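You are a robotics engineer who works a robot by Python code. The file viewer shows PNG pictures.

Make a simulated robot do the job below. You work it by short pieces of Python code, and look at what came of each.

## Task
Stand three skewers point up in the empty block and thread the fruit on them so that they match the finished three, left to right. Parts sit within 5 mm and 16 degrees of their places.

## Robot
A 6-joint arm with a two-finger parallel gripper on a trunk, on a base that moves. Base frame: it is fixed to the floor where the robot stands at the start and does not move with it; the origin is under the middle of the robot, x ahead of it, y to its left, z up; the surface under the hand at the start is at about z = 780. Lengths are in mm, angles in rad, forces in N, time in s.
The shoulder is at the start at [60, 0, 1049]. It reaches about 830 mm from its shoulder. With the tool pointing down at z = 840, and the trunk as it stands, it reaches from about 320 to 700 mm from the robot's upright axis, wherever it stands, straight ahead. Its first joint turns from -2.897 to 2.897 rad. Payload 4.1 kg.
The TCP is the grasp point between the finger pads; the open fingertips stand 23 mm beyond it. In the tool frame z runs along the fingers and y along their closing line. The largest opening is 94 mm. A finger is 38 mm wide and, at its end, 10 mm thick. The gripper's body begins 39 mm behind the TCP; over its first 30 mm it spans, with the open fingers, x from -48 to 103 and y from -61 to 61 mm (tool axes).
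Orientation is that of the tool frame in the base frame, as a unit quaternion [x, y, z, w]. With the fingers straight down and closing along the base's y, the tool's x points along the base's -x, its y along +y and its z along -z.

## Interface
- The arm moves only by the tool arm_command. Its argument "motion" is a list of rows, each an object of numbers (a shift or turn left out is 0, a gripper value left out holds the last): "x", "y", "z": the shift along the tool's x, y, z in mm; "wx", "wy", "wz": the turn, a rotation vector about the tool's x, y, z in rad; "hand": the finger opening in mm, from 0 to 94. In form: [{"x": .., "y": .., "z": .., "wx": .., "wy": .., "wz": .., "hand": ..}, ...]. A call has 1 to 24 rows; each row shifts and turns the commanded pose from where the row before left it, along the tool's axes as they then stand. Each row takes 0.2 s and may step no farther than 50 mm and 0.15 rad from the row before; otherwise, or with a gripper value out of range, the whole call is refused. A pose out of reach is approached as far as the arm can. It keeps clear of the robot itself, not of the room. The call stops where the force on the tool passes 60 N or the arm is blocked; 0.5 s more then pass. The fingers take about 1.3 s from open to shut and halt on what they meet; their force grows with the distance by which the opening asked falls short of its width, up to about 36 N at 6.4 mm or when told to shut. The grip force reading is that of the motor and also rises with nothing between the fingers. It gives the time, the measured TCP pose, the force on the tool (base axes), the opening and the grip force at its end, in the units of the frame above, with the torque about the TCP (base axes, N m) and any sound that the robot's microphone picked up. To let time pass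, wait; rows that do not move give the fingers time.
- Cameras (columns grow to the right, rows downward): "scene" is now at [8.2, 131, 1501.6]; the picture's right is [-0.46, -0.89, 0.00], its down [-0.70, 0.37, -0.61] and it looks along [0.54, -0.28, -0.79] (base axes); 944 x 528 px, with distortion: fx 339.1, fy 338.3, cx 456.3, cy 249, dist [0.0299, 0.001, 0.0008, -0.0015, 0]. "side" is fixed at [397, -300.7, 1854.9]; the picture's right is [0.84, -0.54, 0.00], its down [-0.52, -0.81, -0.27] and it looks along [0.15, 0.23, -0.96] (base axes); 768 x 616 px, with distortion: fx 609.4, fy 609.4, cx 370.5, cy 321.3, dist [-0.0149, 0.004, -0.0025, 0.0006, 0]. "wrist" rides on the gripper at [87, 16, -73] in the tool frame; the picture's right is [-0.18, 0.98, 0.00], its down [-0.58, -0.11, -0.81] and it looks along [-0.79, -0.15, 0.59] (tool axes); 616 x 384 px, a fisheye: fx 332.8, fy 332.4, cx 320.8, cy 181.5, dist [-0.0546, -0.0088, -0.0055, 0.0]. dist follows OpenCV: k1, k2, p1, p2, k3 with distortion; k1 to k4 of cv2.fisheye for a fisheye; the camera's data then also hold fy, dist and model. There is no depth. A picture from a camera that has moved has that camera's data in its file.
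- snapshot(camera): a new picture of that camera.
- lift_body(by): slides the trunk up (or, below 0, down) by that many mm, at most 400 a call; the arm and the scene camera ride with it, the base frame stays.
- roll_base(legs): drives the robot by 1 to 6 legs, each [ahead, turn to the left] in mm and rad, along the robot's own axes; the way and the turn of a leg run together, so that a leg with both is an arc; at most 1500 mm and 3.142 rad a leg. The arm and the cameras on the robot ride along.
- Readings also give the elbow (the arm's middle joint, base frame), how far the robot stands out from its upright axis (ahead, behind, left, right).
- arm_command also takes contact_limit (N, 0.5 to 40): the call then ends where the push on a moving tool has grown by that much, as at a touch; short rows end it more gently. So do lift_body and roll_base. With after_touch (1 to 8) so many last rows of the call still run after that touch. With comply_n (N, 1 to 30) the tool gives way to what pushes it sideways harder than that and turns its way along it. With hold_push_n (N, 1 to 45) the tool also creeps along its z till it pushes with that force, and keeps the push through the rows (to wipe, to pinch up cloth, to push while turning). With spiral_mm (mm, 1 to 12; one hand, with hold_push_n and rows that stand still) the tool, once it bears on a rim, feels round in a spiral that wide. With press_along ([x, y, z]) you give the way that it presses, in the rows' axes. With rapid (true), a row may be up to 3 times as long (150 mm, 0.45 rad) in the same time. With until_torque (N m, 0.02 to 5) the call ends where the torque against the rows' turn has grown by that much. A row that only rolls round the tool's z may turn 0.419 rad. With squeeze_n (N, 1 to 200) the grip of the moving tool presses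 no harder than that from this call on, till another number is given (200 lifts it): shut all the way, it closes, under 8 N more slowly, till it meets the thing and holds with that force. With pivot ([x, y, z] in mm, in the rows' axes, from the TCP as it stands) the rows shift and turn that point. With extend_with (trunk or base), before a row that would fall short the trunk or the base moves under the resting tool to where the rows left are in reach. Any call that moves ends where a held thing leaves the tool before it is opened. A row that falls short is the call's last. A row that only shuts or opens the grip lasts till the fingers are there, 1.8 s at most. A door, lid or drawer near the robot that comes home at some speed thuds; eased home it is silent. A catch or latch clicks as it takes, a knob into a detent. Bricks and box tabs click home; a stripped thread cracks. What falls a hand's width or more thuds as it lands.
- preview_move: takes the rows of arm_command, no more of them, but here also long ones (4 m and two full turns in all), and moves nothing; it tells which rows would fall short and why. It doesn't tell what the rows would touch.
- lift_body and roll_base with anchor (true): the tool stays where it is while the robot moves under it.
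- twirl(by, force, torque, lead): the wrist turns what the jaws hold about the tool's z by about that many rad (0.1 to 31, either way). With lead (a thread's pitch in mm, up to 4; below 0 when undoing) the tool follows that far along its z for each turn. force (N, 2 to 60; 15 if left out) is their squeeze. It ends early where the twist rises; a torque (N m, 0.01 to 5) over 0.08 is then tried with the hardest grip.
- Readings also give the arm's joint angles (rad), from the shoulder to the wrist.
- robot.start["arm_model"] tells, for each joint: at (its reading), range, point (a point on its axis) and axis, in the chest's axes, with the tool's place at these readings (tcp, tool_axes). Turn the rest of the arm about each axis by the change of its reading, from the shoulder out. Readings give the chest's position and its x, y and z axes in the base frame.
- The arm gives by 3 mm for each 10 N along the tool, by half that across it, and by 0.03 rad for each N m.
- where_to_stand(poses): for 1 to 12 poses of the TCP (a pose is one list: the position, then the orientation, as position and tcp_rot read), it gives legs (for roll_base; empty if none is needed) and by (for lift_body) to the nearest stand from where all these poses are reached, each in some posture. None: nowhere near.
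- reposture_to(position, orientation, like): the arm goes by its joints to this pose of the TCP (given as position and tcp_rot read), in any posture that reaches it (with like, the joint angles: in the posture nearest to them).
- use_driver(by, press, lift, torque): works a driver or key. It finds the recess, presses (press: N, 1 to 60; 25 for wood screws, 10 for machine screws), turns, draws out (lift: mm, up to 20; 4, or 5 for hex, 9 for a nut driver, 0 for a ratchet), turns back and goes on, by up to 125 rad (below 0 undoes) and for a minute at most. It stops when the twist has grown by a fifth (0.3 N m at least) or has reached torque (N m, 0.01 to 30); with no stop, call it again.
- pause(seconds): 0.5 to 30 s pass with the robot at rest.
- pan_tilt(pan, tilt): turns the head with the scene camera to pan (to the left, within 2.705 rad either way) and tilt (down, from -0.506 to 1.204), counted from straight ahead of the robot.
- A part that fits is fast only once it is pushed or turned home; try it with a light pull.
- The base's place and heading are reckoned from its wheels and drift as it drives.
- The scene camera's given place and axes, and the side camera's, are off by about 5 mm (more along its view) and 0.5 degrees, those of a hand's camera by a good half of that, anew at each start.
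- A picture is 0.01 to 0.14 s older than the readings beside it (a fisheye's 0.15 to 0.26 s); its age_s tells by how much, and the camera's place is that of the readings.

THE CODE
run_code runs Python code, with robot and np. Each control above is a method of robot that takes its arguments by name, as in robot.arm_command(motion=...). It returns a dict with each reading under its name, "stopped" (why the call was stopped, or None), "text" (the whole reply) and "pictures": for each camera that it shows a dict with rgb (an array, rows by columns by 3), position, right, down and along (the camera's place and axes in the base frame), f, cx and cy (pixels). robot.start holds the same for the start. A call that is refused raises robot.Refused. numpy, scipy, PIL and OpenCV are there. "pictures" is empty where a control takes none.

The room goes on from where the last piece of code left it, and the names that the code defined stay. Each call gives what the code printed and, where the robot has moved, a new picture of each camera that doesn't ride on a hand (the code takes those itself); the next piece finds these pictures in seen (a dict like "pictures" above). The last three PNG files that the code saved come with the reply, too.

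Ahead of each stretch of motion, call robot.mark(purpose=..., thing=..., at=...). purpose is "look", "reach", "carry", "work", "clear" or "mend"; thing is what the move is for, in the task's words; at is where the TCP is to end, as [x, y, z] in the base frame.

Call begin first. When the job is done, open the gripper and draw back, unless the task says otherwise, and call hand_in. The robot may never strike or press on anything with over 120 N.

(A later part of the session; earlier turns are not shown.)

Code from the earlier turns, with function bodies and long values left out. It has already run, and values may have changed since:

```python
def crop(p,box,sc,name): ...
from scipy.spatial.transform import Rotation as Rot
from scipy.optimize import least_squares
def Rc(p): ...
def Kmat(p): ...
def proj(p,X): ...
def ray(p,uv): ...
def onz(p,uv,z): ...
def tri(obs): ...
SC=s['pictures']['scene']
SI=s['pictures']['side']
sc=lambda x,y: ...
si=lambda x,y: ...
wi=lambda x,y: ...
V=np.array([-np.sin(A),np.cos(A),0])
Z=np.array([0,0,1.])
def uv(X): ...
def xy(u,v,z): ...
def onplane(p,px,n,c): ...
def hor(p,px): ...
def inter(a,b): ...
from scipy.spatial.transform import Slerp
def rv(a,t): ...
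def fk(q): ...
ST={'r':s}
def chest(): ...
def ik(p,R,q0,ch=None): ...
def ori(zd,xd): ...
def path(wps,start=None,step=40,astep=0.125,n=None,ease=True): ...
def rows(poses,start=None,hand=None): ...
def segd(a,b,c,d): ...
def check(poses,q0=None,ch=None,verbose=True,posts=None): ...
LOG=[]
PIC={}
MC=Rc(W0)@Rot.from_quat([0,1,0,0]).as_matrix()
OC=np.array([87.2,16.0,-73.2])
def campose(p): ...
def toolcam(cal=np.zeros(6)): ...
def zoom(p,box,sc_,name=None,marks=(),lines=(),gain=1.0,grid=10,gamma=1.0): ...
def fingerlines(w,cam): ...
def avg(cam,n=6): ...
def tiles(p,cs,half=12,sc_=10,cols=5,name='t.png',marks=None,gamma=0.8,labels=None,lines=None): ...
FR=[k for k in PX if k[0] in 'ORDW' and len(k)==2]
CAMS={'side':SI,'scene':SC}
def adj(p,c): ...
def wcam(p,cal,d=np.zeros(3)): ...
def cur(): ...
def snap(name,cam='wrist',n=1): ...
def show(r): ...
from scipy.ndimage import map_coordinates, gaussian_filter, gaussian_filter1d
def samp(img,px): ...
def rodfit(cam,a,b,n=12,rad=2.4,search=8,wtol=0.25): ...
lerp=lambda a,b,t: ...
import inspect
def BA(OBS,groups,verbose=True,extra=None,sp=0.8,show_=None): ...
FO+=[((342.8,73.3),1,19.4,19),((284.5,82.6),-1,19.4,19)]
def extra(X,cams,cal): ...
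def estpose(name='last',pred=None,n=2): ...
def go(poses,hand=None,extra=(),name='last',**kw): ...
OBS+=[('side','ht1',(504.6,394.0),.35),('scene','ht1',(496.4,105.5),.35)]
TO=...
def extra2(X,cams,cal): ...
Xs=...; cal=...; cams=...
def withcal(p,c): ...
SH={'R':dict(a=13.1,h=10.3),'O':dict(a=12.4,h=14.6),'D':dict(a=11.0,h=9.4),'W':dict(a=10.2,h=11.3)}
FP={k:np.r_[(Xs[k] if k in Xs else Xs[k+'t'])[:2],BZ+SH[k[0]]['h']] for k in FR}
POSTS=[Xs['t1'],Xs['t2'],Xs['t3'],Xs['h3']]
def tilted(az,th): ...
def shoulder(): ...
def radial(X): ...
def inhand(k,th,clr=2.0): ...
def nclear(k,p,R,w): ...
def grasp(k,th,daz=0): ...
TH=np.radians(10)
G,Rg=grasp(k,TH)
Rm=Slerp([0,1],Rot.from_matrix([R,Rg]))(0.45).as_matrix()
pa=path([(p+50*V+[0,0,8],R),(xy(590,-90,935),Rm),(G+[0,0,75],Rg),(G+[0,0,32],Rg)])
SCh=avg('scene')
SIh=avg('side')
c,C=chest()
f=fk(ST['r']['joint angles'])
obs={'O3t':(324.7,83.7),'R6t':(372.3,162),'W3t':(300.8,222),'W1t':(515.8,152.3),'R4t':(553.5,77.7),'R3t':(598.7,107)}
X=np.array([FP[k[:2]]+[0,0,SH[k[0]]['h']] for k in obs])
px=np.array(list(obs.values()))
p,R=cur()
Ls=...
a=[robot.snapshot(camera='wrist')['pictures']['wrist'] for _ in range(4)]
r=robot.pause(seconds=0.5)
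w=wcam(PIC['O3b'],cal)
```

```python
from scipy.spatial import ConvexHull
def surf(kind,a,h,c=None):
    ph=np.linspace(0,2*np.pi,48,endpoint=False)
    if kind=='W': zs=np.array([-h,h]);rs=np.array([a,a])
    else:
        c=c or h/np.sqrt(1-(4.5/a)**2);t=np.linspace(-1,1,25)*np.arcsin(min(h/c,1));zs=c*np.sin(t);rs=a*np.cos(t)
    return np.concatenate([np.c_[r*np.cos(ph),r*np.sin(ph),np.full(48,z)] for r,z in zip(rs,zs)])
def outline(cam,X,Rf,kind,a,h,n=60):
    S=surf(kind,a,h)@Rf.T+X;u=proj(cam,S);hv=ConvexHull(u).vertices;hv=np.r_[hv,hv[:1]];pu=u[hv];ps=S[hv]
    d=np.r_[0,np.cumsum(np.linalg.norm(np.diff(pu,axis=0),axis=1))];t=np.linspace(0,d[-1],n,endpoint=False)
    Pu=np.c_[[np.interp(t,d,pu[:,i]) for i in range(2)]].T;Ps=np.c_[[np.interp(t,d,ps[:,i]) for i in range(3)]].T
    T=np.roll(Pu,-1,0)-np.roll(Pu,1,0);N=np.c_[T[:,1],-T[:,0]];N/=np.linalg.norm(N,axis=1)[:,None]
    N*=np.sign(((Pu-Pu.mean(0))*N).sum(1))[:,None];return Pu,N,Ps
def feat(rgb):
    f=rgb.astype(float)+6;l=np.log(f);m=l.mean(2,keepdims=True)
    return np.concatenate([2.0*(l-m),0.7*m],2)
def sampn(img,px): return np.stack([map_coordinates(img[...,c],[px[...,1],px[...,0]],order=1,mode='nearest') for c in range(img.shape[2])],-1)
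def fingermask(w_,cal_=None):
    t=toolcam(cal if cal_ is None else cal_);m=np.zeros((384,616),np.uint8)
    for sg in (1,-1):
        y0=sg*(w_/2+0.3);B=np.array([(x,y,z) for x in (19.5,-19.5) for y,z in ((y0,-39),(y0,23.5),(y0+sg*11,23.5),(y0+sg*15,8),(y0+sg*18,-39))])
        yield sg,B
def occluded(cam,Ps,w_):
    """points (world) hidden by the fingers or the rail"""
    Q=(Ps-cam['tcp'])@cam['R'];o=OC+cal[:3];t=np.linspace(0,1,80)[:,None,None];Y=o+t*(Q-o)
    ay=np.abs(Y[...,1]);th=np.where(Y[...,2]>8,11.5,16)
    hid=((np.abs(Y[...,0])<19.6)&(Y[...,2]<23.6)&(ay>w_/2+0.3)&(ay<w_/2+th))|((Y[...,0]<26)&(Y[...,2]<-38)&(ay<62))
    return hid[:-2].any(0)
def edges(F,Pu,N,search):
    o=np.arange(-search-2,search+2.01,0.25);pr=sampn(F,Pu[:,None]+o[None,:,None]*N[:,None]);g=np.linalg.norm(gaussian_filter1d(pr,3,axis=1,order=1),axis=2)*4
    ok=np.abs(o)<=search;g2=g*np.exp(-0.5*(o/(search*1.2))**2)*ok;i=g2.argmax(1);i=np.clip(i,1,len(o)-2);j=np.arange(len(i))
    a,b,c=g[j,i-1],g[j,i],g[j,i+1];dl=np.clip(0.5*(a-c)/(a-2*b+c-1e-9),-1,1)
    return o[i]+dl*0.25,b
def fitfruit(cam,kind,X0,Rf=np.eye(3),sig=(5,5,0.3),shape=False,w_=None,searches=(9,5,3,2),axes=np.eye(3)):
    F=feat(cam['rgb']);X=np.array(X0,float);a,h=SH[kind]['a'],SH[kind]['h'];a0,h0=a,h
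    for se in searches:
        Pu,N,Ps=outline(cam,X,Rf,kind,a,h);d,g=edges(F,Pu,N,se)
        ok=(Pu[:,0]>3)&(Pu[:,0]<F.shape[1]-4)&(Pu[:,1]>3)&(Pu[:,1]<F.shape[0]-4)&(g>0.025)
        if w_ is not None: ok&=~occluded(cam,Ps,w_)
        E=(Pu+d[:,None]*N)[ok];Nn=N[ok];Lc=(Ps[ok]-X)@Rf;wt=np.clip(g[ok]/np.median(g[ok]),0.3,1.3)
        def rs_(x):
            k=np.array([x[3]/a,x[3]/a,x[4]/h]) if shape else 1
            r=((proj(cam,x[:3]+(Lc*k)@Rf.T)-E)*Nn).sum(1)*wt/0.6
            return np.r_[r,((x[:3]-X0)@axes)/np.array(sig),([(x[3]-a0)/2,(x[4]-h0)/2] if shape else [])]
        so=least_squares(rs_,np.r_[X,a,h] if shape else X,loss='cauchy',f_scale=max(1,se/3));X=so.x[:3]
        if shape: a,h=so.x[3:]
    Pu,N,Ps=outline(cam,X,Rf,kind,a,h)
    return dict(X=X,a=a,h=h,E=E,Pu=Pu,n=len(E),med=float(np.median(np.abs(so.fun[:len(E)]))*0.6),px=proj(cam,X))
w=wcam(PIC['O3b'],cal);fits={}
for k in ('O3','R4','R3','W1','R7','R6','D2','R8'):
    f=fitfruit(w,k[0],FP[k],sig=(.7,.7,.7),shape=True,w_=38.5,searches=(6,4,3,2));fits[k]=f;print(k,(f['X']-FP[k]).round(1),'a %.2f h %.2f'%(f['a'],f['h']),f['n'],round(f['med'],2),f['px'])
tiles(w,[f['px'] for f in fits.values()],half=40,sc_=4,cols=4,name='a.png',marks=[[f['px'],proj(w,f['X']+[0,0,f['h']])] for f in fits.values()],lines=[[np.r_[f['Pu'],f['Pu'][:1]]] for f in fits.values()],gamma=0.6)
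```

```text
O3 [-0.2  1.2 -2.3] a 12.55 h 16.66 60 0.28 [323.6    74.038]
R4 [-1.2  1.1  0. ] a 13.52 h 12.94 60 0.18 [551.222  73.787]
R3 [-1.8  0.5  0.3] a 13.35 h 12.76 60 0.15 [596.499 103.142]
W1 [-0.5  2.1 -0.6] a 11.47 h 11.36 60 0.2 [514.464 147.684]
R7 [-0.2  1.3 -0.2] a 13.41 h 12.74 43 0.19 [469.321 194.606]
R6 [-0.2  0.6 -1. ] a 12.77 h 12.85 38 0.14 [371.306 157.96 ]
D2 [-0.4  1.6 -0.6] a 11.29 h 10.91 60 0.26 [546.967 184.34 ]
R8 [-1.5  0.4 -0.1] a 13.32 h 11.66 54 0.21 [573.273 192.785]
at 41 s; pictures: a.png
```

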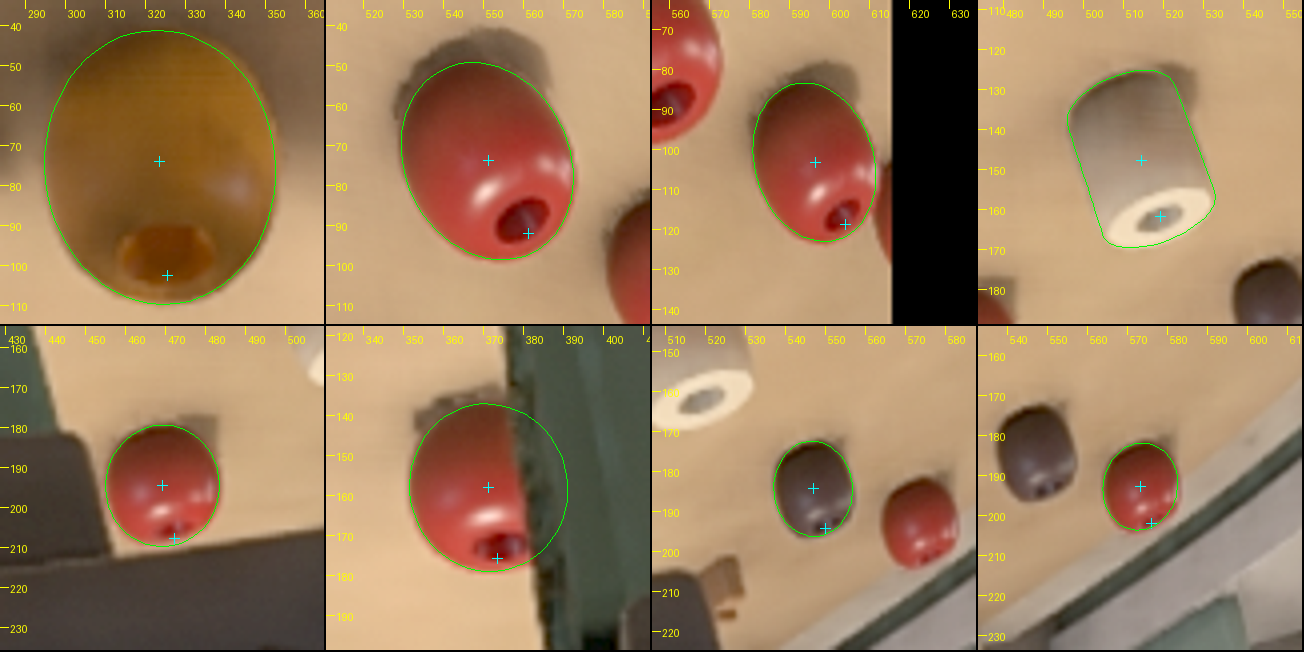

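```python
SH={'R':dict(a=13.3,h=12.6),'O':dict(a=12.5,h=16.3),'D':dict(a=11.2,h=10.8),'W':dict(a=11.0,h=11.6)}
src=inspect.getsource(BA) if False else None
STALE={'s1a':(4,.01),'s1b':(4,.003),'s1f':(5,.02)}
def BA(OBS,groups,verbose=True,extra=None,sp=0.6,show_=None,X_init=None):
    Xi=Xs if X_init is None else X_init
    names=sorted({o[1] for o in OBS});wn=sorted({o[0] for o in OBS if o[0] not in CAMS});cn=list(CAMS)
    X0=[]
    for n in names:
        ob=[((CAMS.get(c) or PIC[c]),px) for c,k,px,sg in OBS if k==n]
        X0.append(Xi[n] if n in Xi else tri(ob)[0] if len(ob)>1 else onz(ob[0][0],ob[0][1],800))
    nc=6*len(cn)+7
    pri=np.concatenate([[STALE.get(c,(sp,.0012))[0]]*3+[STALE.get(c,(sp,.0012))[1]]*3 for c in wn])
    def unpack(x):
        cams={c:adj(CAMS[c],x[6*i:6*i+6]) for i,c in enumerate(cn)};cal=x[nc-7:nc-1]
        for i,c in enumerate(wn):
            d=x[nc+6*i:nc+6*i+6];q=dict(PIC[c]);q['tcp']=q['tcp']+d[:3];q['R']=Rot.from_rotvec(d[3:]).as_matrix()@q['R'];cams[c]=wcam(q,cal)
        return cams,cal,dict(zip(names,x[nc+6*len(wn):].reshape(-1,3)))
    by={c:[o for o in OBS if o[0]==c] for c in cn+wn}
    def res(x):
        cams,cal,X=unpack(x);r=[]
        for c,os in by.items():
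            if os: r.append(((np.atleast_2d(proj(cams[c],[X[o[1]] for o in os]))-np.array([o[2] for o in os]))/np.array([o[3] for o in os])[:,None]).ravel())
        for i in range(len(cn)): r.append(x[6*i:6*i+6]/CPRI.get(cn[i],np.array([4,4,5,.006,.006,.006])))
        r.append(cal/np.array([2,2,2.5,.004,.004,.004]));r.append(x[nc:nc+6*len(wn)]/pri)
        t=toolcam(cal)
        r.append(((proj(t,[(xx,sg*(w_+x[nc-1])/2,23) for px,sg,w_,xx in FO])-np.array([f[0] for f in FO]))/np.array([0.8,2.5])).ravel());r.append([x[nc-1]/3])
        for g in groups:
            z=np.array([X[k][2] for k in g if k in X])
            if len(z)>1: r.append((z-z.mean())/0.15)
        for k in X:
            if k[-1]=='t' and k[:-1] in X: r.append((X[k]-X[k[:-1]])[:2]/0.2)
        if extra: r.append(extra(X,cams,cal))
        return np.concatenate(r)
    x0=np.r_[np.zeros(nc+6*len(wn)),np.ravel(X0)]
    sol=least_squares(res,x0,loss='soft_l1',f_scale=2,x_scale='jac',max_nfev=20);cams,cal,X=unpack(sol.x)
    C=np.linalg.pinv(sol.jac.T@sol.jac);sd=np.sqrt(np.diag(C))
    if verbose:
        for i,c in enumerate(cn): print(c,sol.x[6*i:6*i+3],np.degrees(sol.x[6*i+3:6*i+6]))
        print('cal',cal[:3],np.degrees(cal[3:]),'sd',sd[nc-7:nc-4],np.degrees(sd[nc-4:nc-1]),'gap',sol.x[nc-1],'rms',np.sqrt(np.mean(sol.fun**2)))
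        for i,c in enumerate(wn): print(c,sol.x[nc+6*i:nc+6*i+3].round(1),end='; ')
        print()
        for o in OBS:
            e=proj(cams[o[0]],X[o[1]])-o[2]
            if np.abs(e).max()>2.5*o[3]: print('big',o[:2],e)
        for i,n in enumerate(names):
            if show_ is None or n in show_: print(n,X[n].round(1),uv(X[n]).round(1)[:2],sd[nc+6*len(wn)+3*i:][:3].round(1))
    return cams,cal,X
CPRI={}
OBS=[o for o in OBS if not(o[0] in CAMS and o[1] in FR)]
for c,im in (('side',SI),('scene',SC)):
    cm=withcal(im,c);fs=[]
    for k in FR:
        f=fitfruit(cm,k[0],FP[k],sig=(3,3,1),searches=(2.5,2,1.5));fs.append(f)
        OBS.append((c,k,f['px'],0.22 if k[0] in 'RD' else 0.35))
    tiles(cm,[f['px'] for f in fs],half=11,sc_=8,cols=7,name=c+'.png',lines=[[np.r_[f['Pu'],f['Pu'][:1]]] for f in fs],labels=FR)
for k in ('O3','R4','R3','W1','R7','D2'):
    f=fitfruit(w,k[0],FP[k],sig=(3,3,3),w_=38.5,searches=(6,4,3,2));OBS.append(('O3b',k,f['px'],0.5))
OBS+=[('O3b','W1t',(517.2,161.6),.5)]
OBS+=[('side','bc2',(279.2,370.0),.5),('w0','bc2',(528.6,4.4),.7),('scene','bc2',(444.0,300.0),.6),('side','bc3',(515.3,276.6),.5),('scene','bc3',sc(652,104),.6)]
GR=[[k for k in FR if k[0]==c] for c in 'RODW']+[['W1t','W2t','W3t'],['h1','h2','h3'],['bNL','bFL','bFR','bNR'],['bNLb','bNRb'],['col1','col2','col3','b1','b2','p1','p2'],['bc2','bc3']]
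def extra3(X,cams,cal):
    r=list(extra(X,cams,cal));c=PIC['s1f'];t=c['R'].T@(X['ht1']-c['tcp']);r+=[(t[0]-121)/1.5,t[1]/0.8,(t[2]-15)/1.5]
    for n,cm,q,px,sg in TO: r+=list((proj(cams[cm],PIC[n]['tcp']+PIC[n]['R']@np.array(q))-px)/sg)
    return np.array(r)
TO=TO[:3]+[('O3b','scene',(19,20,23),(401.0,265.7),.7),('O3b','scene',(19,-20,23),(416.0,258.3),.7)]
cams,cal,Xs=BA(OBS,GR,extra=extra3,show_=FR+['W1t','R7t','h1','h2','h3','bNLb','bNL','bc2','t1','t2','t3','col2','col3'])
```

```text
side [-1.111  0.205 -2.673] [-0.169 -0.136 -0.207]
scene [ 2.789 -1.243 -2.941] [-0.077 -0.39  -0.542]
cal [-1.912 -1.161  2.181] [ 0.207 -0.068 -0.054] sd [0.497 0.286 0.644] [0.113 0.105 0.102] gap 1.3409888010271653 rms 0.502853684329972
O3b [ 0.5 -0.1  0.2]; s1a [-0.1 -0.1  0.1]; s1b [0.8 0.9 0.9]; s1e [-0.5  0.3 -0.4]; s1f [-0.3  0.4 -1.7]; w0 [ 0.  -0.8  0.5]; 
big ('scene', 'W2') [0.343 1.009]
big ('O3b', 'W1t') [1.363 0.165]
D1 [471.1 165.8 795.6] [433.4 248.1] [0.8 0.9 1. ]
D2 [679.3 203.8 795.6] [631.4 323.1] [1.  0.9 1. ]
D3 [755.  -47.4 795.6] [751.1  89.7] [1.  0.6 1. ]
O1 [469.2 312.6 800.9] [405.1 392.2] [1.  1.2 1. ]
O2 [468.1  86.9 800.9] [444.7 169.9] [0.8 0.8 1. ]
O3 [510.6   5.4 800.9] [501.2  97.5] [0.8 0.5 1. ]
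R1 [454.8 250.8 797.3] [402.1 328.8] [0.9 1.  0.9]
R2 [563.2 237.3 797.3] [511.1 335.1] [0.9 0.9 0.9]
R3 [546.6 186.2 797.3] [504.  281.9] [0.8 0.9 0.9]
R4 [520.7 127.8 797.3] [489.  219.7] [0.7 0.8 0.9]
R5 [432.7  45.6 797.3] [417.4 122.9] [0.7 0.7 0.9]
R6 [593.   24.6 797.3] [578.8 131.3] [0.7 0.6 0.9]
R7 [674.  111.4 797.3] [642.8 231.3] [0.9 0.7 0.9]
R7t [674.  111.4 807.3] [642.8 231.2] [0.9 0.7 1. ]
R8 [715.8 266.8 797.3] [655.9 391.6] [1.1 1.  0.9]
R9 [804.4 -77.1 797.3] [805.1  69.4] [1.  0.7 0.9]
W1 [596.1 127.7 798.7] [563.3 233.2] [0.8 0.7 0.9]
W1t [596.2 127.6 809.8] [563.4 233.2] [0.8 0.7 0.9]
W2 [872.3 268.6 798.7] [809.5 421.7] [1.4 1.2 1. ]
W3 [682.6 -41.7 798.7] [678.9  82.2] [0.8 0.6 1. ]
bNL [ 593.9 -200.4  812. ] [620.3 -89.9] [0.9 0.6 1.2]
bNLb [ 594.2 -201.1  778.4] [620.8 -90.6] [1.4 0.8 1.9]
bc2 [377.  -31.3 782.5] [376.4  37.3] [0.9 1.  1.7]
col2 [808.4 156.4 802. ] [766.9 299.7] [1.1 1.  1. ]
col3 [862.3 146.1 802. ] [821.8 299.4] [1.3 0.9 1. ]
h1 [ 613.7 -260.7  816.5] [ 650.7 -145.7] [0.8 0.6 1.1]
h2 [ 571.1 -346.1  816.5] [ 624.2 -237.3] [0.8 0.6 1.1]
h3 [ 528.9 -431.2  816.5] [ 598.1 -328.7] [0.8 0.8 1.1]
t1 [ 376.6 -121.6 1020.5] [392.4 -51.7] [0.9 0.8 0.9]
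t2 [ 359.8 -215.  1020.2] [ 392.7 -146.6] [0.9 0.6 1. ]
t3 [ 342.1 -308.3 1020.6] [ 392.1 -241.5] [0.9 0.7 1.1]
at 41 s; pictures: side.png, scene.png
```

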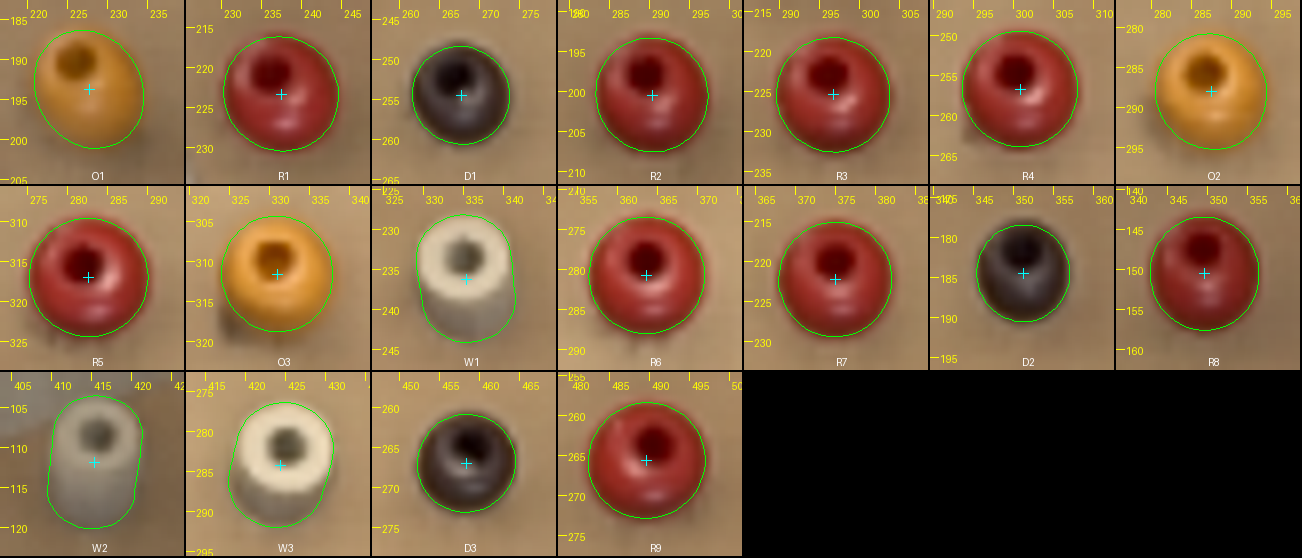

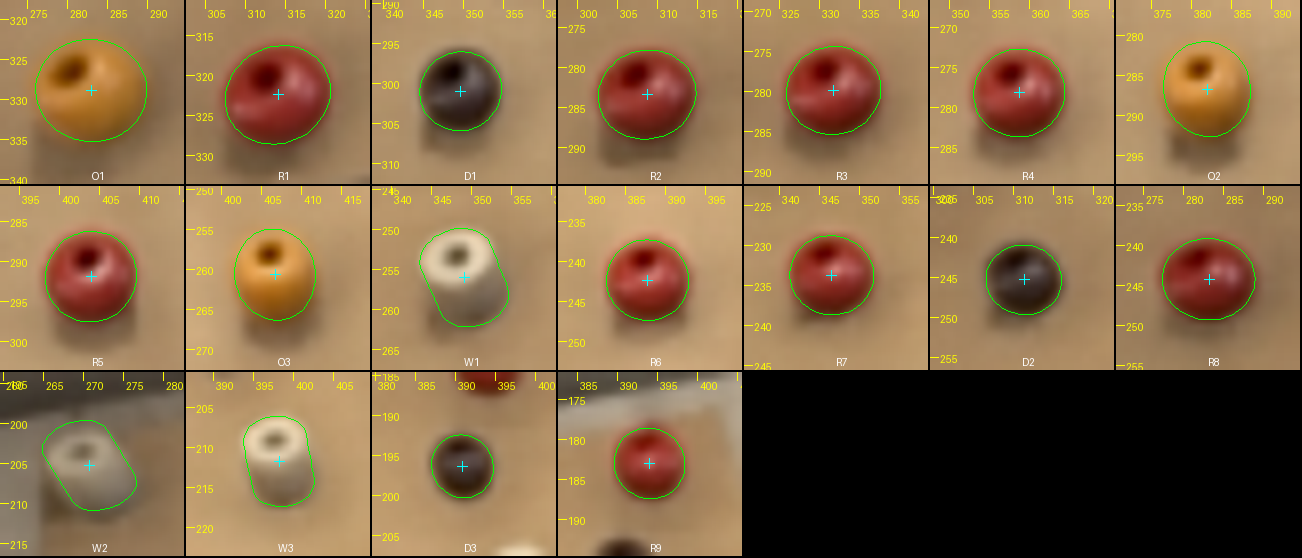

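```python
BZ=784.8
SH={'R':dict(a=13.3,h=12.55),'O':dict(a=12.5,h=16.2),'D':dict(a=11.2,h=10.8),'W':dict(a=10.7,h=12.5)}
FP={k:np.r_[Xs[k][:2],BZ+SH[k[0]]['h']] for k in FR}
def inhand(k,th,clr=2.7):
    xt=min(11,2+np.degrees(th)*0.3)
    return np.array([xt,0,23-(SH[k[0]]['h']-clr-(19-xt)*np.sin(th))/np.cos(th)])
STILL=[{},{}]
def estpose(name='last',pred=None,n=2):
    p=avg('wrist',n);p['tcp_cam'],Rcam=campose(p);p['w']=ST['r']['grip_width'];r=ST['r'];c,C=chest();f=fk(r['joint angles'])
    ps=[p['tcp_cam'],np.array(r['position']),C@f[0]+c-C@np.array([0.4,0.5,0.5])];ws=[1,1,0.7]
    Rs=[Rcam,Rot.from_quat(r['tcp_rot']).as_matrix()]
    m=np.average(ps,0,ws);Rm_=Rot.from_matrix(Rs).mean().as_matrix()
    if pred is not None and np.linalg.norm(pred[0]-m)<3: ps.append(pred[0]);ws.append(1.2)
    p['tcp']=np.average(ps,0,ws);p['R']=Rm_
    Rcmd=Rm_
    if pred is not None:
        e=Rot.from_matrix(Rm_@pred[1].T).as_rotvec();Rcmd=Rot.from_rotvec(e*0.25).as_matrix()@pred[1]
    ST['pose']=(p['tcp'],Rcmd)
    p['position']=p['tcp']+p['R']@OC;M=MC@p['R'].T;p['right'],p['down'],p['along']=M;PIC[name]=p
    return m
def go(poses,hand=None,extra=(),name='last',**kw):
    st=cur();rs=rows(poses,start=st,hand=hand)+list(extra)
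    r=robot.arm_command(motion=rs,**kw);ST['r']=r;LOG.append({k:v for k,v in r.items() if k!='pictures'});show(r)
    p,R=st
    for a in rs: p=p+R@[a.get('x',0),a.get('y',0),a.get('z',0)];R=R@Rot.from_rotvec([a.get('wx',0),a.get('wy',0),a.get('wz',0)]).as_matrix()
    pred=(p,R)
    if r['stopped'] is not None or 'hold_push_n' in kw:
        turned=any(abs(a.get(k_,0))>2e-3 for a in rs for k_ in ('wx','wy','wz'))
        pred=None if turned else (p+1000,R)
    m=estpose(name,pred);p,_=cur()
    print('   pose',p.round(1),'uv',uv(p).round(1),('' if pred is None else 'meas-pred %s %s'%((m-pred[0]).round(1),np.degrees(Rot.from_matrix(PIC[name]['R']@pred[1].T).as_rotvec()).round(2))))
    return r
def locate(k,name):
    w=wcam(PIC[name],cal);f=fitfruit(w,k[0],FP[k],sig=(6,6,0.5),w_=PIC[name]['w'],searches=(10,6,3,2));f['cam']=w
    print(k,'seen',f['X'].round(1),'vs map',(f['X']-FP[k]).round(1),'n',f['n'],'med %.2f'%f['med']);return f
def fitpic(f,name,half=60,sc_=4,marks=(),lines=()):
    x,y=f['px'].round().astype(int);return zoom(f['cam'],(x-half-20,y-half,x+half+20,y+half),sc_,name,marks=[f['px']]+list(marks),lines=[np.r_[f['Pu'],f['Pu'][:1]]]+list(lines),gamma=0.6,grid=20)
HOLD={}
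def pick(k,f,th):
    p,R=cur();Ra=f['cam']['R'];T=f['X']-Ra@inhand(k,th)
    d=T-p;pa=[(p+d*[0.75,0.75,0.25],R),(p+d*[1,1,0.62],R),(p+d*[1,1,0.9],R),(T,R)]
    r=go(pa,extra=[{},{'hand':0}],squeeze_n=12,name=k+'g')
    w=wcam(PIC[k+'g'],cal);g=fitfruit(w,k[0],f['X'],sig=(4,4,0.7),w_=r['grip_width']+1,searches=(7,4,3,2));g['cam']=w
    HOLD.update(k=k,t=w['R'].T@(g['X']-w['tcp']),ax=w['R'].T@Z,w=r['grip_width'])
    print('in hand',HOLD['t'].round(1),'aim',inhand(k,th).round(1),'n',g['n'],'med %.2f'%g['med']);return g
ST['pose']=(PIC['O3b']['tcp'],PIC['O3b']['R'])
f=locate('O3','O3b');fitpic(f,'a.png')
g=pick('O3',f,TH);fitpic(g,'b.png')
```

```text
O3 seen [509.4   5.6 801.3] vs map [-1.2  0.2  0.3] n 60 med 0.35
t 43.5 stop None F [0.4, -0.5, 0.0] M [-0.04, 0.0, -0.03] w 25.1 gf 10.2 q [-0.009, 0.696, 0.0, 1.936, 0.03, 0.344, -0.044]
   mean force [-0.11, 0.08, 0.07]
   pose [513.1   5.8 814.1] uv [503.7  98.3 814.1] meas-pred [1.1 0.3 0.6] [-0.04 -0.    0.02]
in hand [ 6.   0.3 11.4] aim [ 5.   0.  11.8] n 60 med 0.50
at 44 s; pictures: scene, side, a.png, b.png
```

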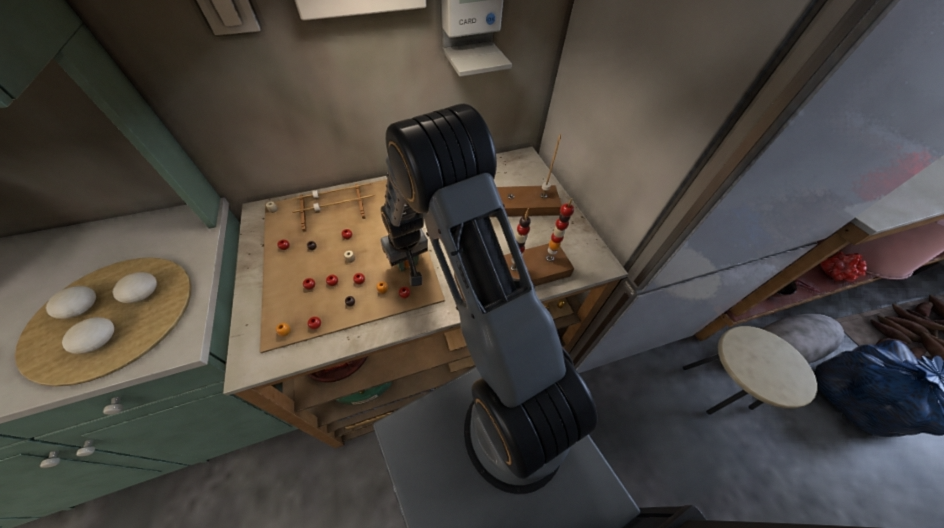

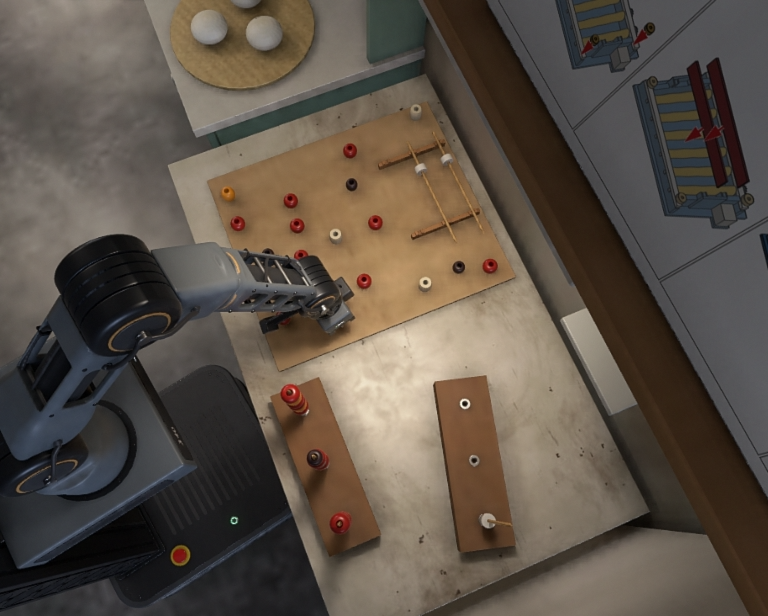

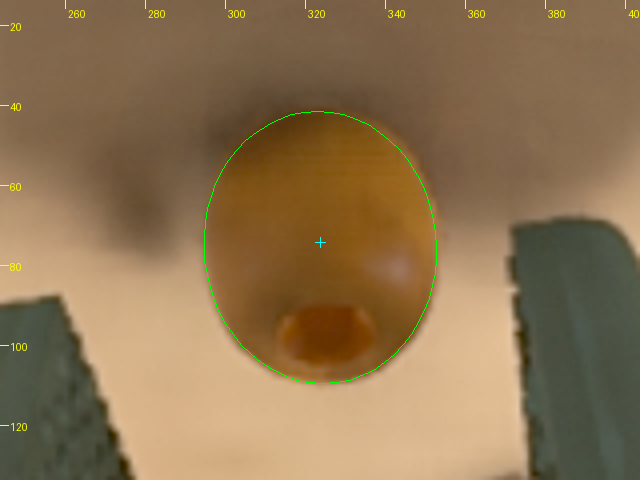

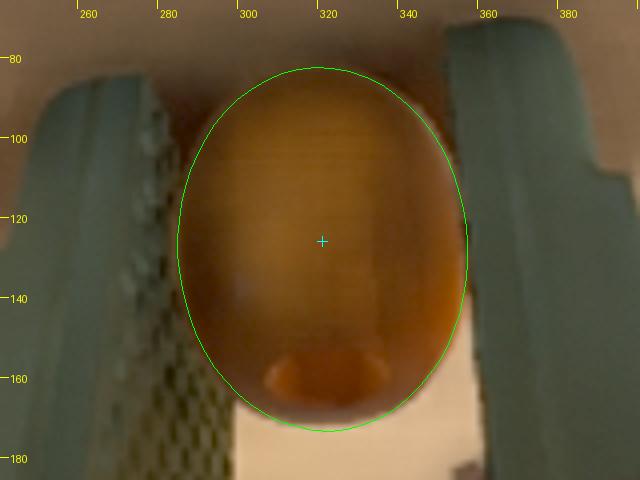

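```python
TIP={3:tri([(cams['scene'],(560.1,133.4)),(cams['side'],(511.4,524.8))])[0]};print(TIP)
TIP[3][2]=1020.5
def threadR(az):
    """tool orientation that keeps the held fruit upright, tool leaning toward azimuth az"""
    R0=tilted(az,np.arccos(-HOLD['ax'][2]));a=R0@HOLD['ax'];return Rot.align_vectors([Z],[a])[0].as_matrix()@R0
def carrypath(i,daz=0,gap=12,mid=None):
    p,R=cur();Rt=threadR(radial(TIP[i])+daz);H=TIP[i]+[0,0,SH[HOLD['k'][0]]['h']+gap]-Rt@HOLD['t']
    sl=Slerp([0,1],Rot.from_matrix([R,Rt]));a=uv(p);b=uv(H)
    if mid is None: mid=xy(0.45*a[0]+0.55*max(b[0]-40,540),min(a[1]-60,-30) if a[1]<150 else 10,1040)
    fr=np.linalg.norm((mid-p)[:2])/np.linalg.norm((H-p)[:2])
    m2=lerp(mid,H,0.62);m2[2]=H[2]+24
    return path([(p+[0,0,50]+0.02*(mid-p),sl(0.02).as_matrix()),(mid,sl(min(fr,0.8)).as_matrix()),(m2,sl(min(0.62+0.38*fr,.95)).as_matrix()),(H+[0,0,12],Rt),(H,Rt)]),H
pa,H=carrypath(3)
q=check(pa,posts=POSTS)
print(robot.preview_move(motion=rows(pa))['text'])
```

```text
{3: array([ 530.836, -431.988, 1018.272])}
[504.  98. 827.] [-0.01  0.66  0.    1.94  0.03  0.37 -0.04] e0.0 lim0.62 dq0.03 link150 hand66
[504.  97. 855.] [-0.    0.59  0.    1.95  0.02  0.43 -0.03] e0.0 lim0.61 dq0.07 link156 hand66
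[506.  91. 893.] [0.01 0.51 0.   1.95 0.01 0.52 0.  ] e0.0 lim0.62 dq0.09 link165 hand63
[509.  77. 927.] [0.04 0.43 0.   1.93 0.01 0.61 0.01] e0.0 lim0.63 dq0.09 link161 hand53
[514.  58. 959.] [ 0.08  0.38  0.    1.9   0.01  0.7  -0.  ] e0.0 lim0.66 dq0.09 link155 hand40
[520.  35. 988.] [ 0.13  0.34  0.    1.86  0.01  0.78 -0.02] e0.0 lim0.71 dq0.08 link149 hand29
[ 527.    8. 1014.] [ 0.19  0.32  0.    1.8   0.02  0.86 -0.05] e0.0 lim0.77 dq0.08 link150 hand31
[ 534.  -22. 1036.] [ 0.26  0.32  0.    1.73  0.02  0.93 -0.07] e0.0 lim0.83 dq0.07 link158 hand49
[ 542.  -55. 1051.] [ 0.32  0.34  0.    1.66  0.02  0.98 -0.07] e0.0 lim0.90 dq0.07 link170 hand66
[ 550.  -90. 1063.] [ 0.39  0.37  0.    1.58  0.02  1.03 -0.08] e0.0 lim0.97 dq0.08 link187 hand76
[ 558. -125. 1073.] [ 0.46  0.41  0.    1.49  0.02  1.08 -0.08] e0.0 lim0.93 dq0.09 link197 hand88
[ 566. -161. 1080.] [ 0.52  0.46  0.    1.38  0.02  1.13 -0.08] e0.0 lim0.88 dq0.10 link206 hand101
[ 574. -198. 1084.] [ 0.57  0.53  0.    1.26  0.02  1.18 -0.07] e0.0 lim0.83 dq0.12 link191 hand93
[ 582. -235. 1085.] [ 0.63  0.62  0.    1.13  0.02  1.23 -0.06] e0.0 lim0.77 dq0.14 link167 hand63
[ 590. -271. 1084.] [ 0.68  0.72  0.    0.96  0.02  1.3  -0.06] e0.0 lim0.71 dq0.17 link146 hand43
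[ 598. -308. 1081.] [ 0.72  0.86  0.    0.73  0.02  1.39 -0.05] e0.0 lim0.62 dq0.23 link131 hand36
[ 603. -332. 1073.] [ 0.75  0.98  0.    0.53  0.01  1.46 -0.01] e0.0 lim0.50 dq0.20 link121 hand27
[ 603. -332. 1061.] [ 0.75  0.97  0.    0.6   0.01  1.41 -0.  ] e0.0 lim0.56 dq0.07 link108 hand15
n 18 max e 0.0 min lim 0.50 max dq 0.23 link 108 hand 15 q end [ 0.75  0.97  0.    0.6   0.01  1.41 -0.  ]
every row is in reach
at 44 s; pictures: scene, side
```

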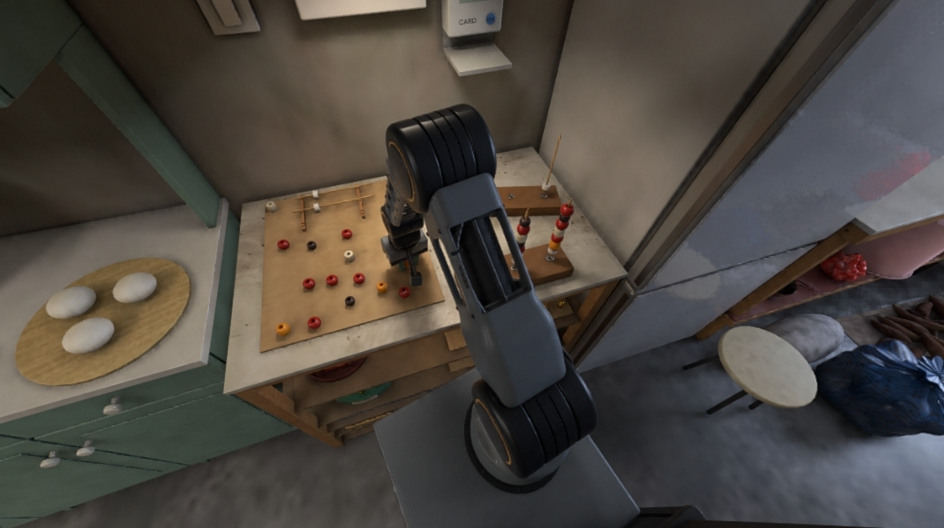

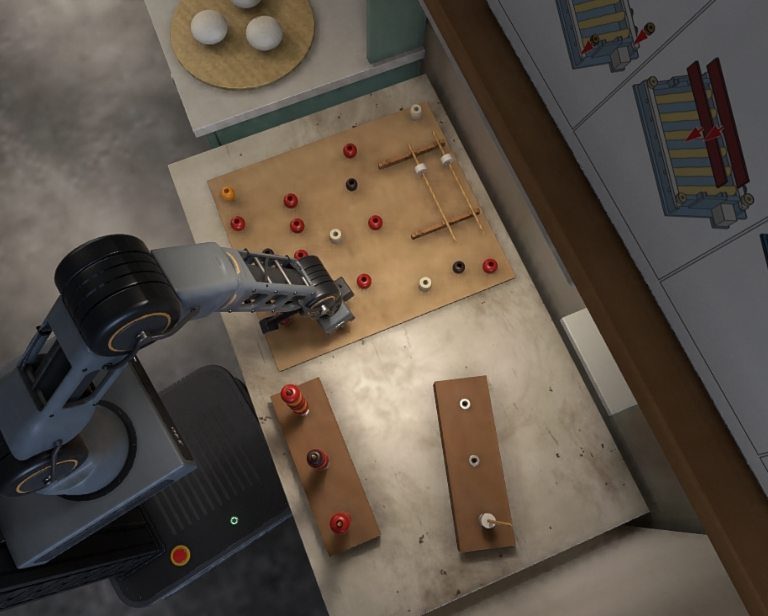

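```python
def carrypath(i,daz=0,gap=12,mid=None):
    p,R=cur();Rt=threadR(radial(TIP[i])+daz);H=TIP[i]+[0,0,SH[HOLD['k'][0]]['h']+gap]-Rt@HOLD['t']
    sl=Slerp([0,1],Rot.from_matrix([R,Rt]));a=uv(p);b=uv(H)
    if mid is None: mid=xy(0.45*a[0]+0.55*max(b[0]-20,560),min(a[1]-60,-30) if a[1]<150 else 10,1035)
    fr=np.linalg.norm((mid-p)[:2])/np.linalg.norm((H-p)[:2])
    m2=lerp(mid,H,0.6);m2[2]=H[2]+14
    m3=H+(m2-H)*18/np.linalg.norm(m2-H);m3[2]=H[2]+8
    return path([(p+[0,0,50]+0.02*(mid-p),sl(0.02).as_matrix()),(mid,sl(min(fr,0.8)).as_matrix()),(m2,sl(min(0.6+0.4*fr,.95)).as_matrix()),(m3,Rt),(H,Rt)]),H
def inhandfit(name,sig=(2,0.6,0.7)):
    w=wcam(PIC[name],cal);a=w['R']@HOLD['ax'];Rf=Rot.align_vectors([a],[Z])[0].as_matrix()
    g=fitfruit(w,HOLD['k'][0],w['tcp']+w['R']@HOLD['t'],Rf=Rf,sig=sig,axes=np.c_[np.cross(w['R'][:,1],Z),w['R'][:,1],Z],w_=HOLD['w']+1,searches=(6,4,3,2));g['cam']=w;g['ax']=a
    print('in hand now',(w['R'].T@(g['X']-w['tcp'])).round(1),'was',HOLD['t'].round(1),'n',g['n'],'med %.2f'%g['med'],'axis',a.round(3));return g
pa,H=carrypath(3);check(pa,posts=POSTS,verbose=False)
robot.mark(purpose='carry',thing='orange fruit onto the right skewer',at=[float(a) for a in H-[0,0,70]])
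r=go(pa,extra=STILL,name='O3h')
g=inhandfit('O3h');w=g['cam']
zoom(w,(240,0,400,190),6,'a.png',marks=[g['px'],proj(w,TIP[3])],lines=[np.r_[g['Pu'],g['Pu'][:1]]],gamma=0.7)
```

```text
n 17 max e 0.0 min lim 0.56 max dq 0.19 link 108 hand 15 q end [ 0.75  0.97  0.    0.6   0.01  1.41 -0.  ]
t 47.4 stop None F [-0.4, -0.1, -0.2] M [0.01, 0.01, -0.01] w 25.1 gf 10.4 q [0.749, 0.969, 0.0, 0.592, 0.009, 1.419, -0.002]
   mean force [0.34, -0.48, -0.44]
   pose [ 532.3 -435.7 1060.6] uv [ 602.2 -332.5 1060.6] meas-pred [-1.9 -1.  -0.5] [ 0.21  0.09 -0.23]
in hand now [ 6.   0.2 11.4] was [ 6.   0.3 11.4] n 60 med 0.30 axis [ 0.002 -0.004  1.   ]
at 47 s; pictures: scene, side, a.png
```

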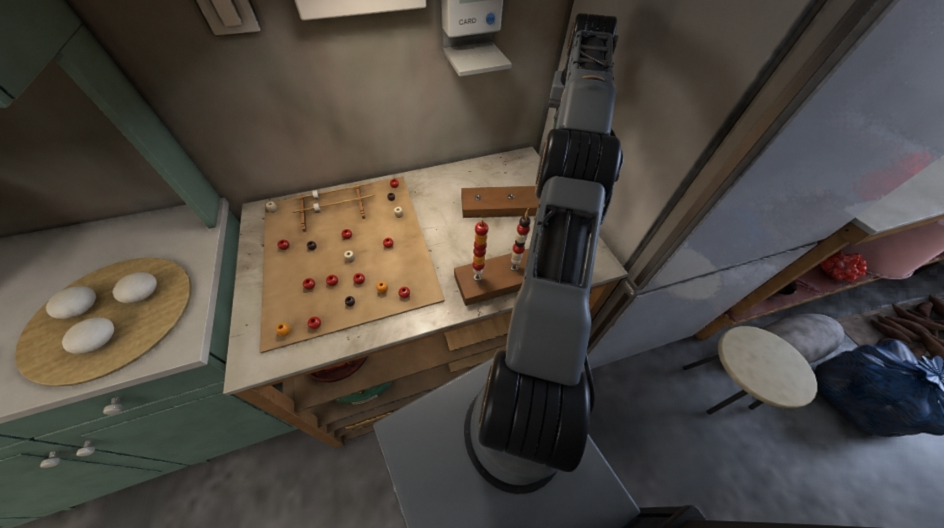

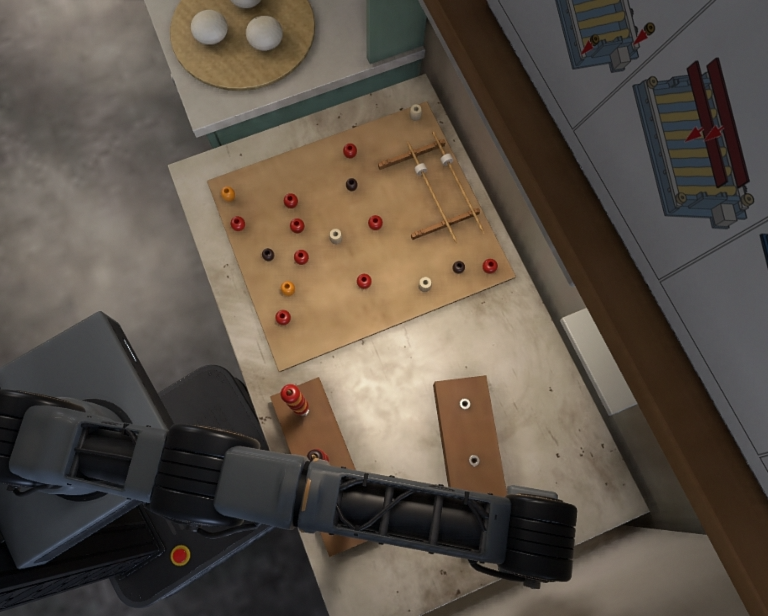

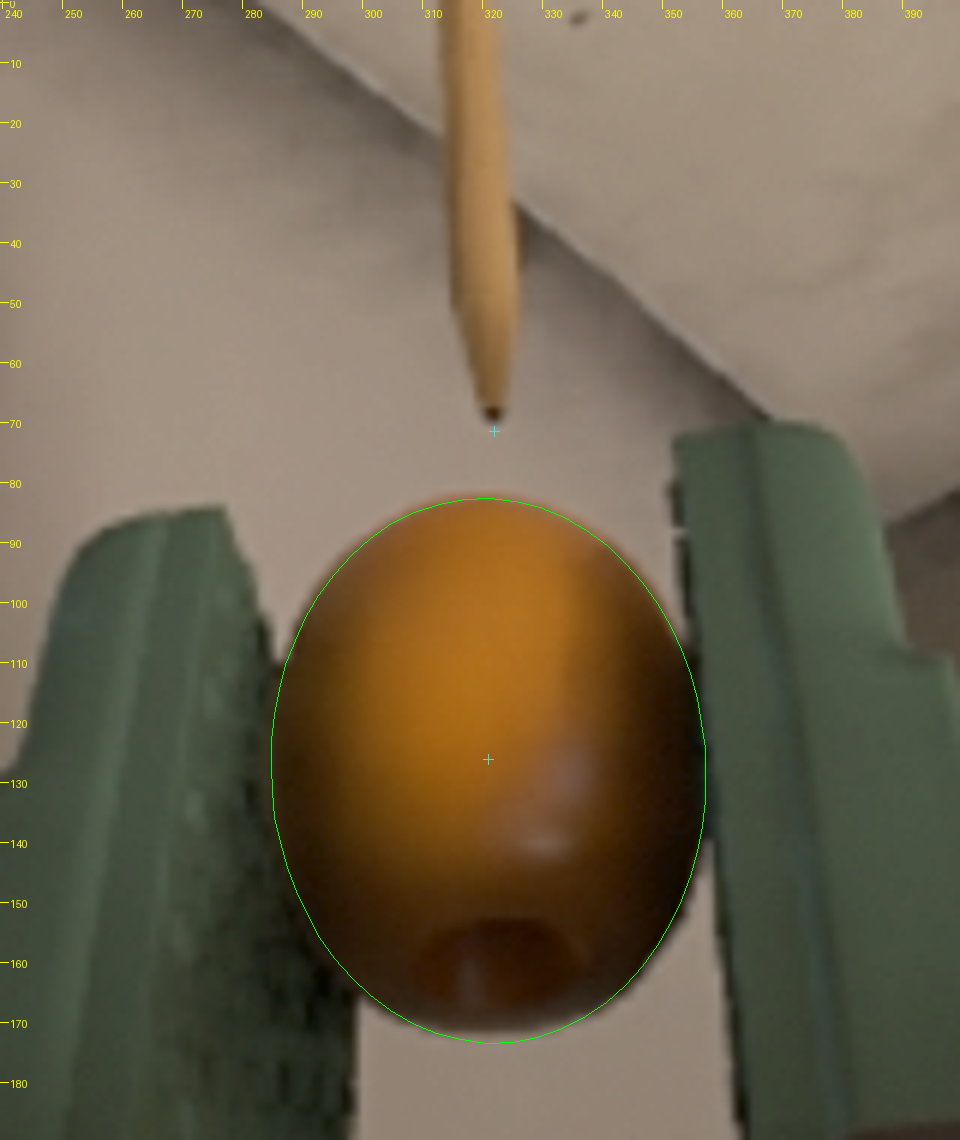

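```python
def findtip(w,T0):
    o=rodfit(w,T0-[0,0,14],T0-[0,0,30],n=7,rad=2.45,search=12,wtol=0.12)
    C_=np.array([a[0] for a in o]);off=np.array([a[1] for a in o]);ok=np.abs(off-np.median(off))<1.2
    c0=proj(w,T0);d=c0-proj(w,T0-[0,0,22]);d/=np.linalg.norm(d);nn=np.array([-d[1],d[0]])
    sh=np.median([(a-proj(w,T0-[0,0,z]))@nn for a,z,k_ in zip(C_,np.linspace(14,30,7),ok) if k_]) if len(C_)==7 else np.median((C_[ok]-c0)@nn)
    d=c0-proj(w,T0-[0,0,6]);d/=np.linalg.norm(d);nn=np.array([-d[1],d[0]])
    t=np.arange(-16,11,0.25);F=feat(w['rgb']);base=c0+sh*nn+t[:,None]*d
    mid=np.mean([sampn(F,base+k_*nn) for k_ in (-.7,0,.7)],0);side=0.5*(sampn(F,base+7*nn)+sampn(F,base-7*nn))
    con=np.linalg.norm(mid-side,axis=1);thr=0.4*np.median(con[:24]);i=24
    while i<len(t)-4 and con[i:i+4].max()>thr: i+=1
    px=base[i]-0.7*d
    return px,np.median([a[2] for a in o])
def tipest(w,i,px=None):
    if px is None: px,rad=findtip(w,TIP[i])
    d=ray(w,px);M=(np.eye(3)-np.outer(d,d))/0.15**2;Pm=np.diag([1/1.3**2,1/1.3**2,1/0.8**2])
    X=np.linalg.solve(M+Pm,M@w['position']+Pm@TIP[i]);print('tip px',np.round(px,1),'X',X.round(1),'vs map',(X-TIP[i]).round(1));return X,px
def thread(i,g,X,deep=None):
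    p,R=cur();d=X-g['X'];d[2]=0;w=g['cam']
    tz=(w['R'].T@(X-w['tcp']))[2];drop=(tz+31)/(-w['R'][2,2]) if deep is None else deep
    print('shift',d.round(1),'drop',round(drop,1))
    zs=[3,8]+list(np.linspace(8,drop,int(np.ceil((drop-8)/5))+1)[1:])
    pa=[(p+d*(0.8 if j==0 else 1)-[0,0,z],R) for j,z in enumerate(zs)]
    return go(pa,contact_limit=3,extra=[{}],name='thr')
X,px=tipest(w,3)
print(X-g['X'])
if np.linalg.norm(px-[321.7,68.8])>1.5: X,px=tipest(w,3,(321.7,68.8))
r=thread(3,g,X)
zoom(PIC['thr'],(220,0,440,260),4,'a.png',gamma=0.7,grid=20)
```

```text
tip px [321.5  69.2] X [ 530.1 -431.4 1020.2] vs map [-0.7  0.6 -0.3]
[  0.665   1.335 -28.151]
shift [0.7 1.3 0. ] drop 71.1
t 50.8 stop None F [0.9, -0.1, 0.1] M [0.01, -0.01, -0.01] w 25.1 gf 10.8 q [0.744, 0.96, 0.0, 0.822, 0.009, 1.197, 0.002]
   pose [ 533.5 -433.9  988.7] uv [ 603.  -330.5  988.7] meas-pred [ 0.8  0.7 -1.1] [ 0.16 -0.02 -0.15]
at 51 s; pictures: scene, side, a.png
```

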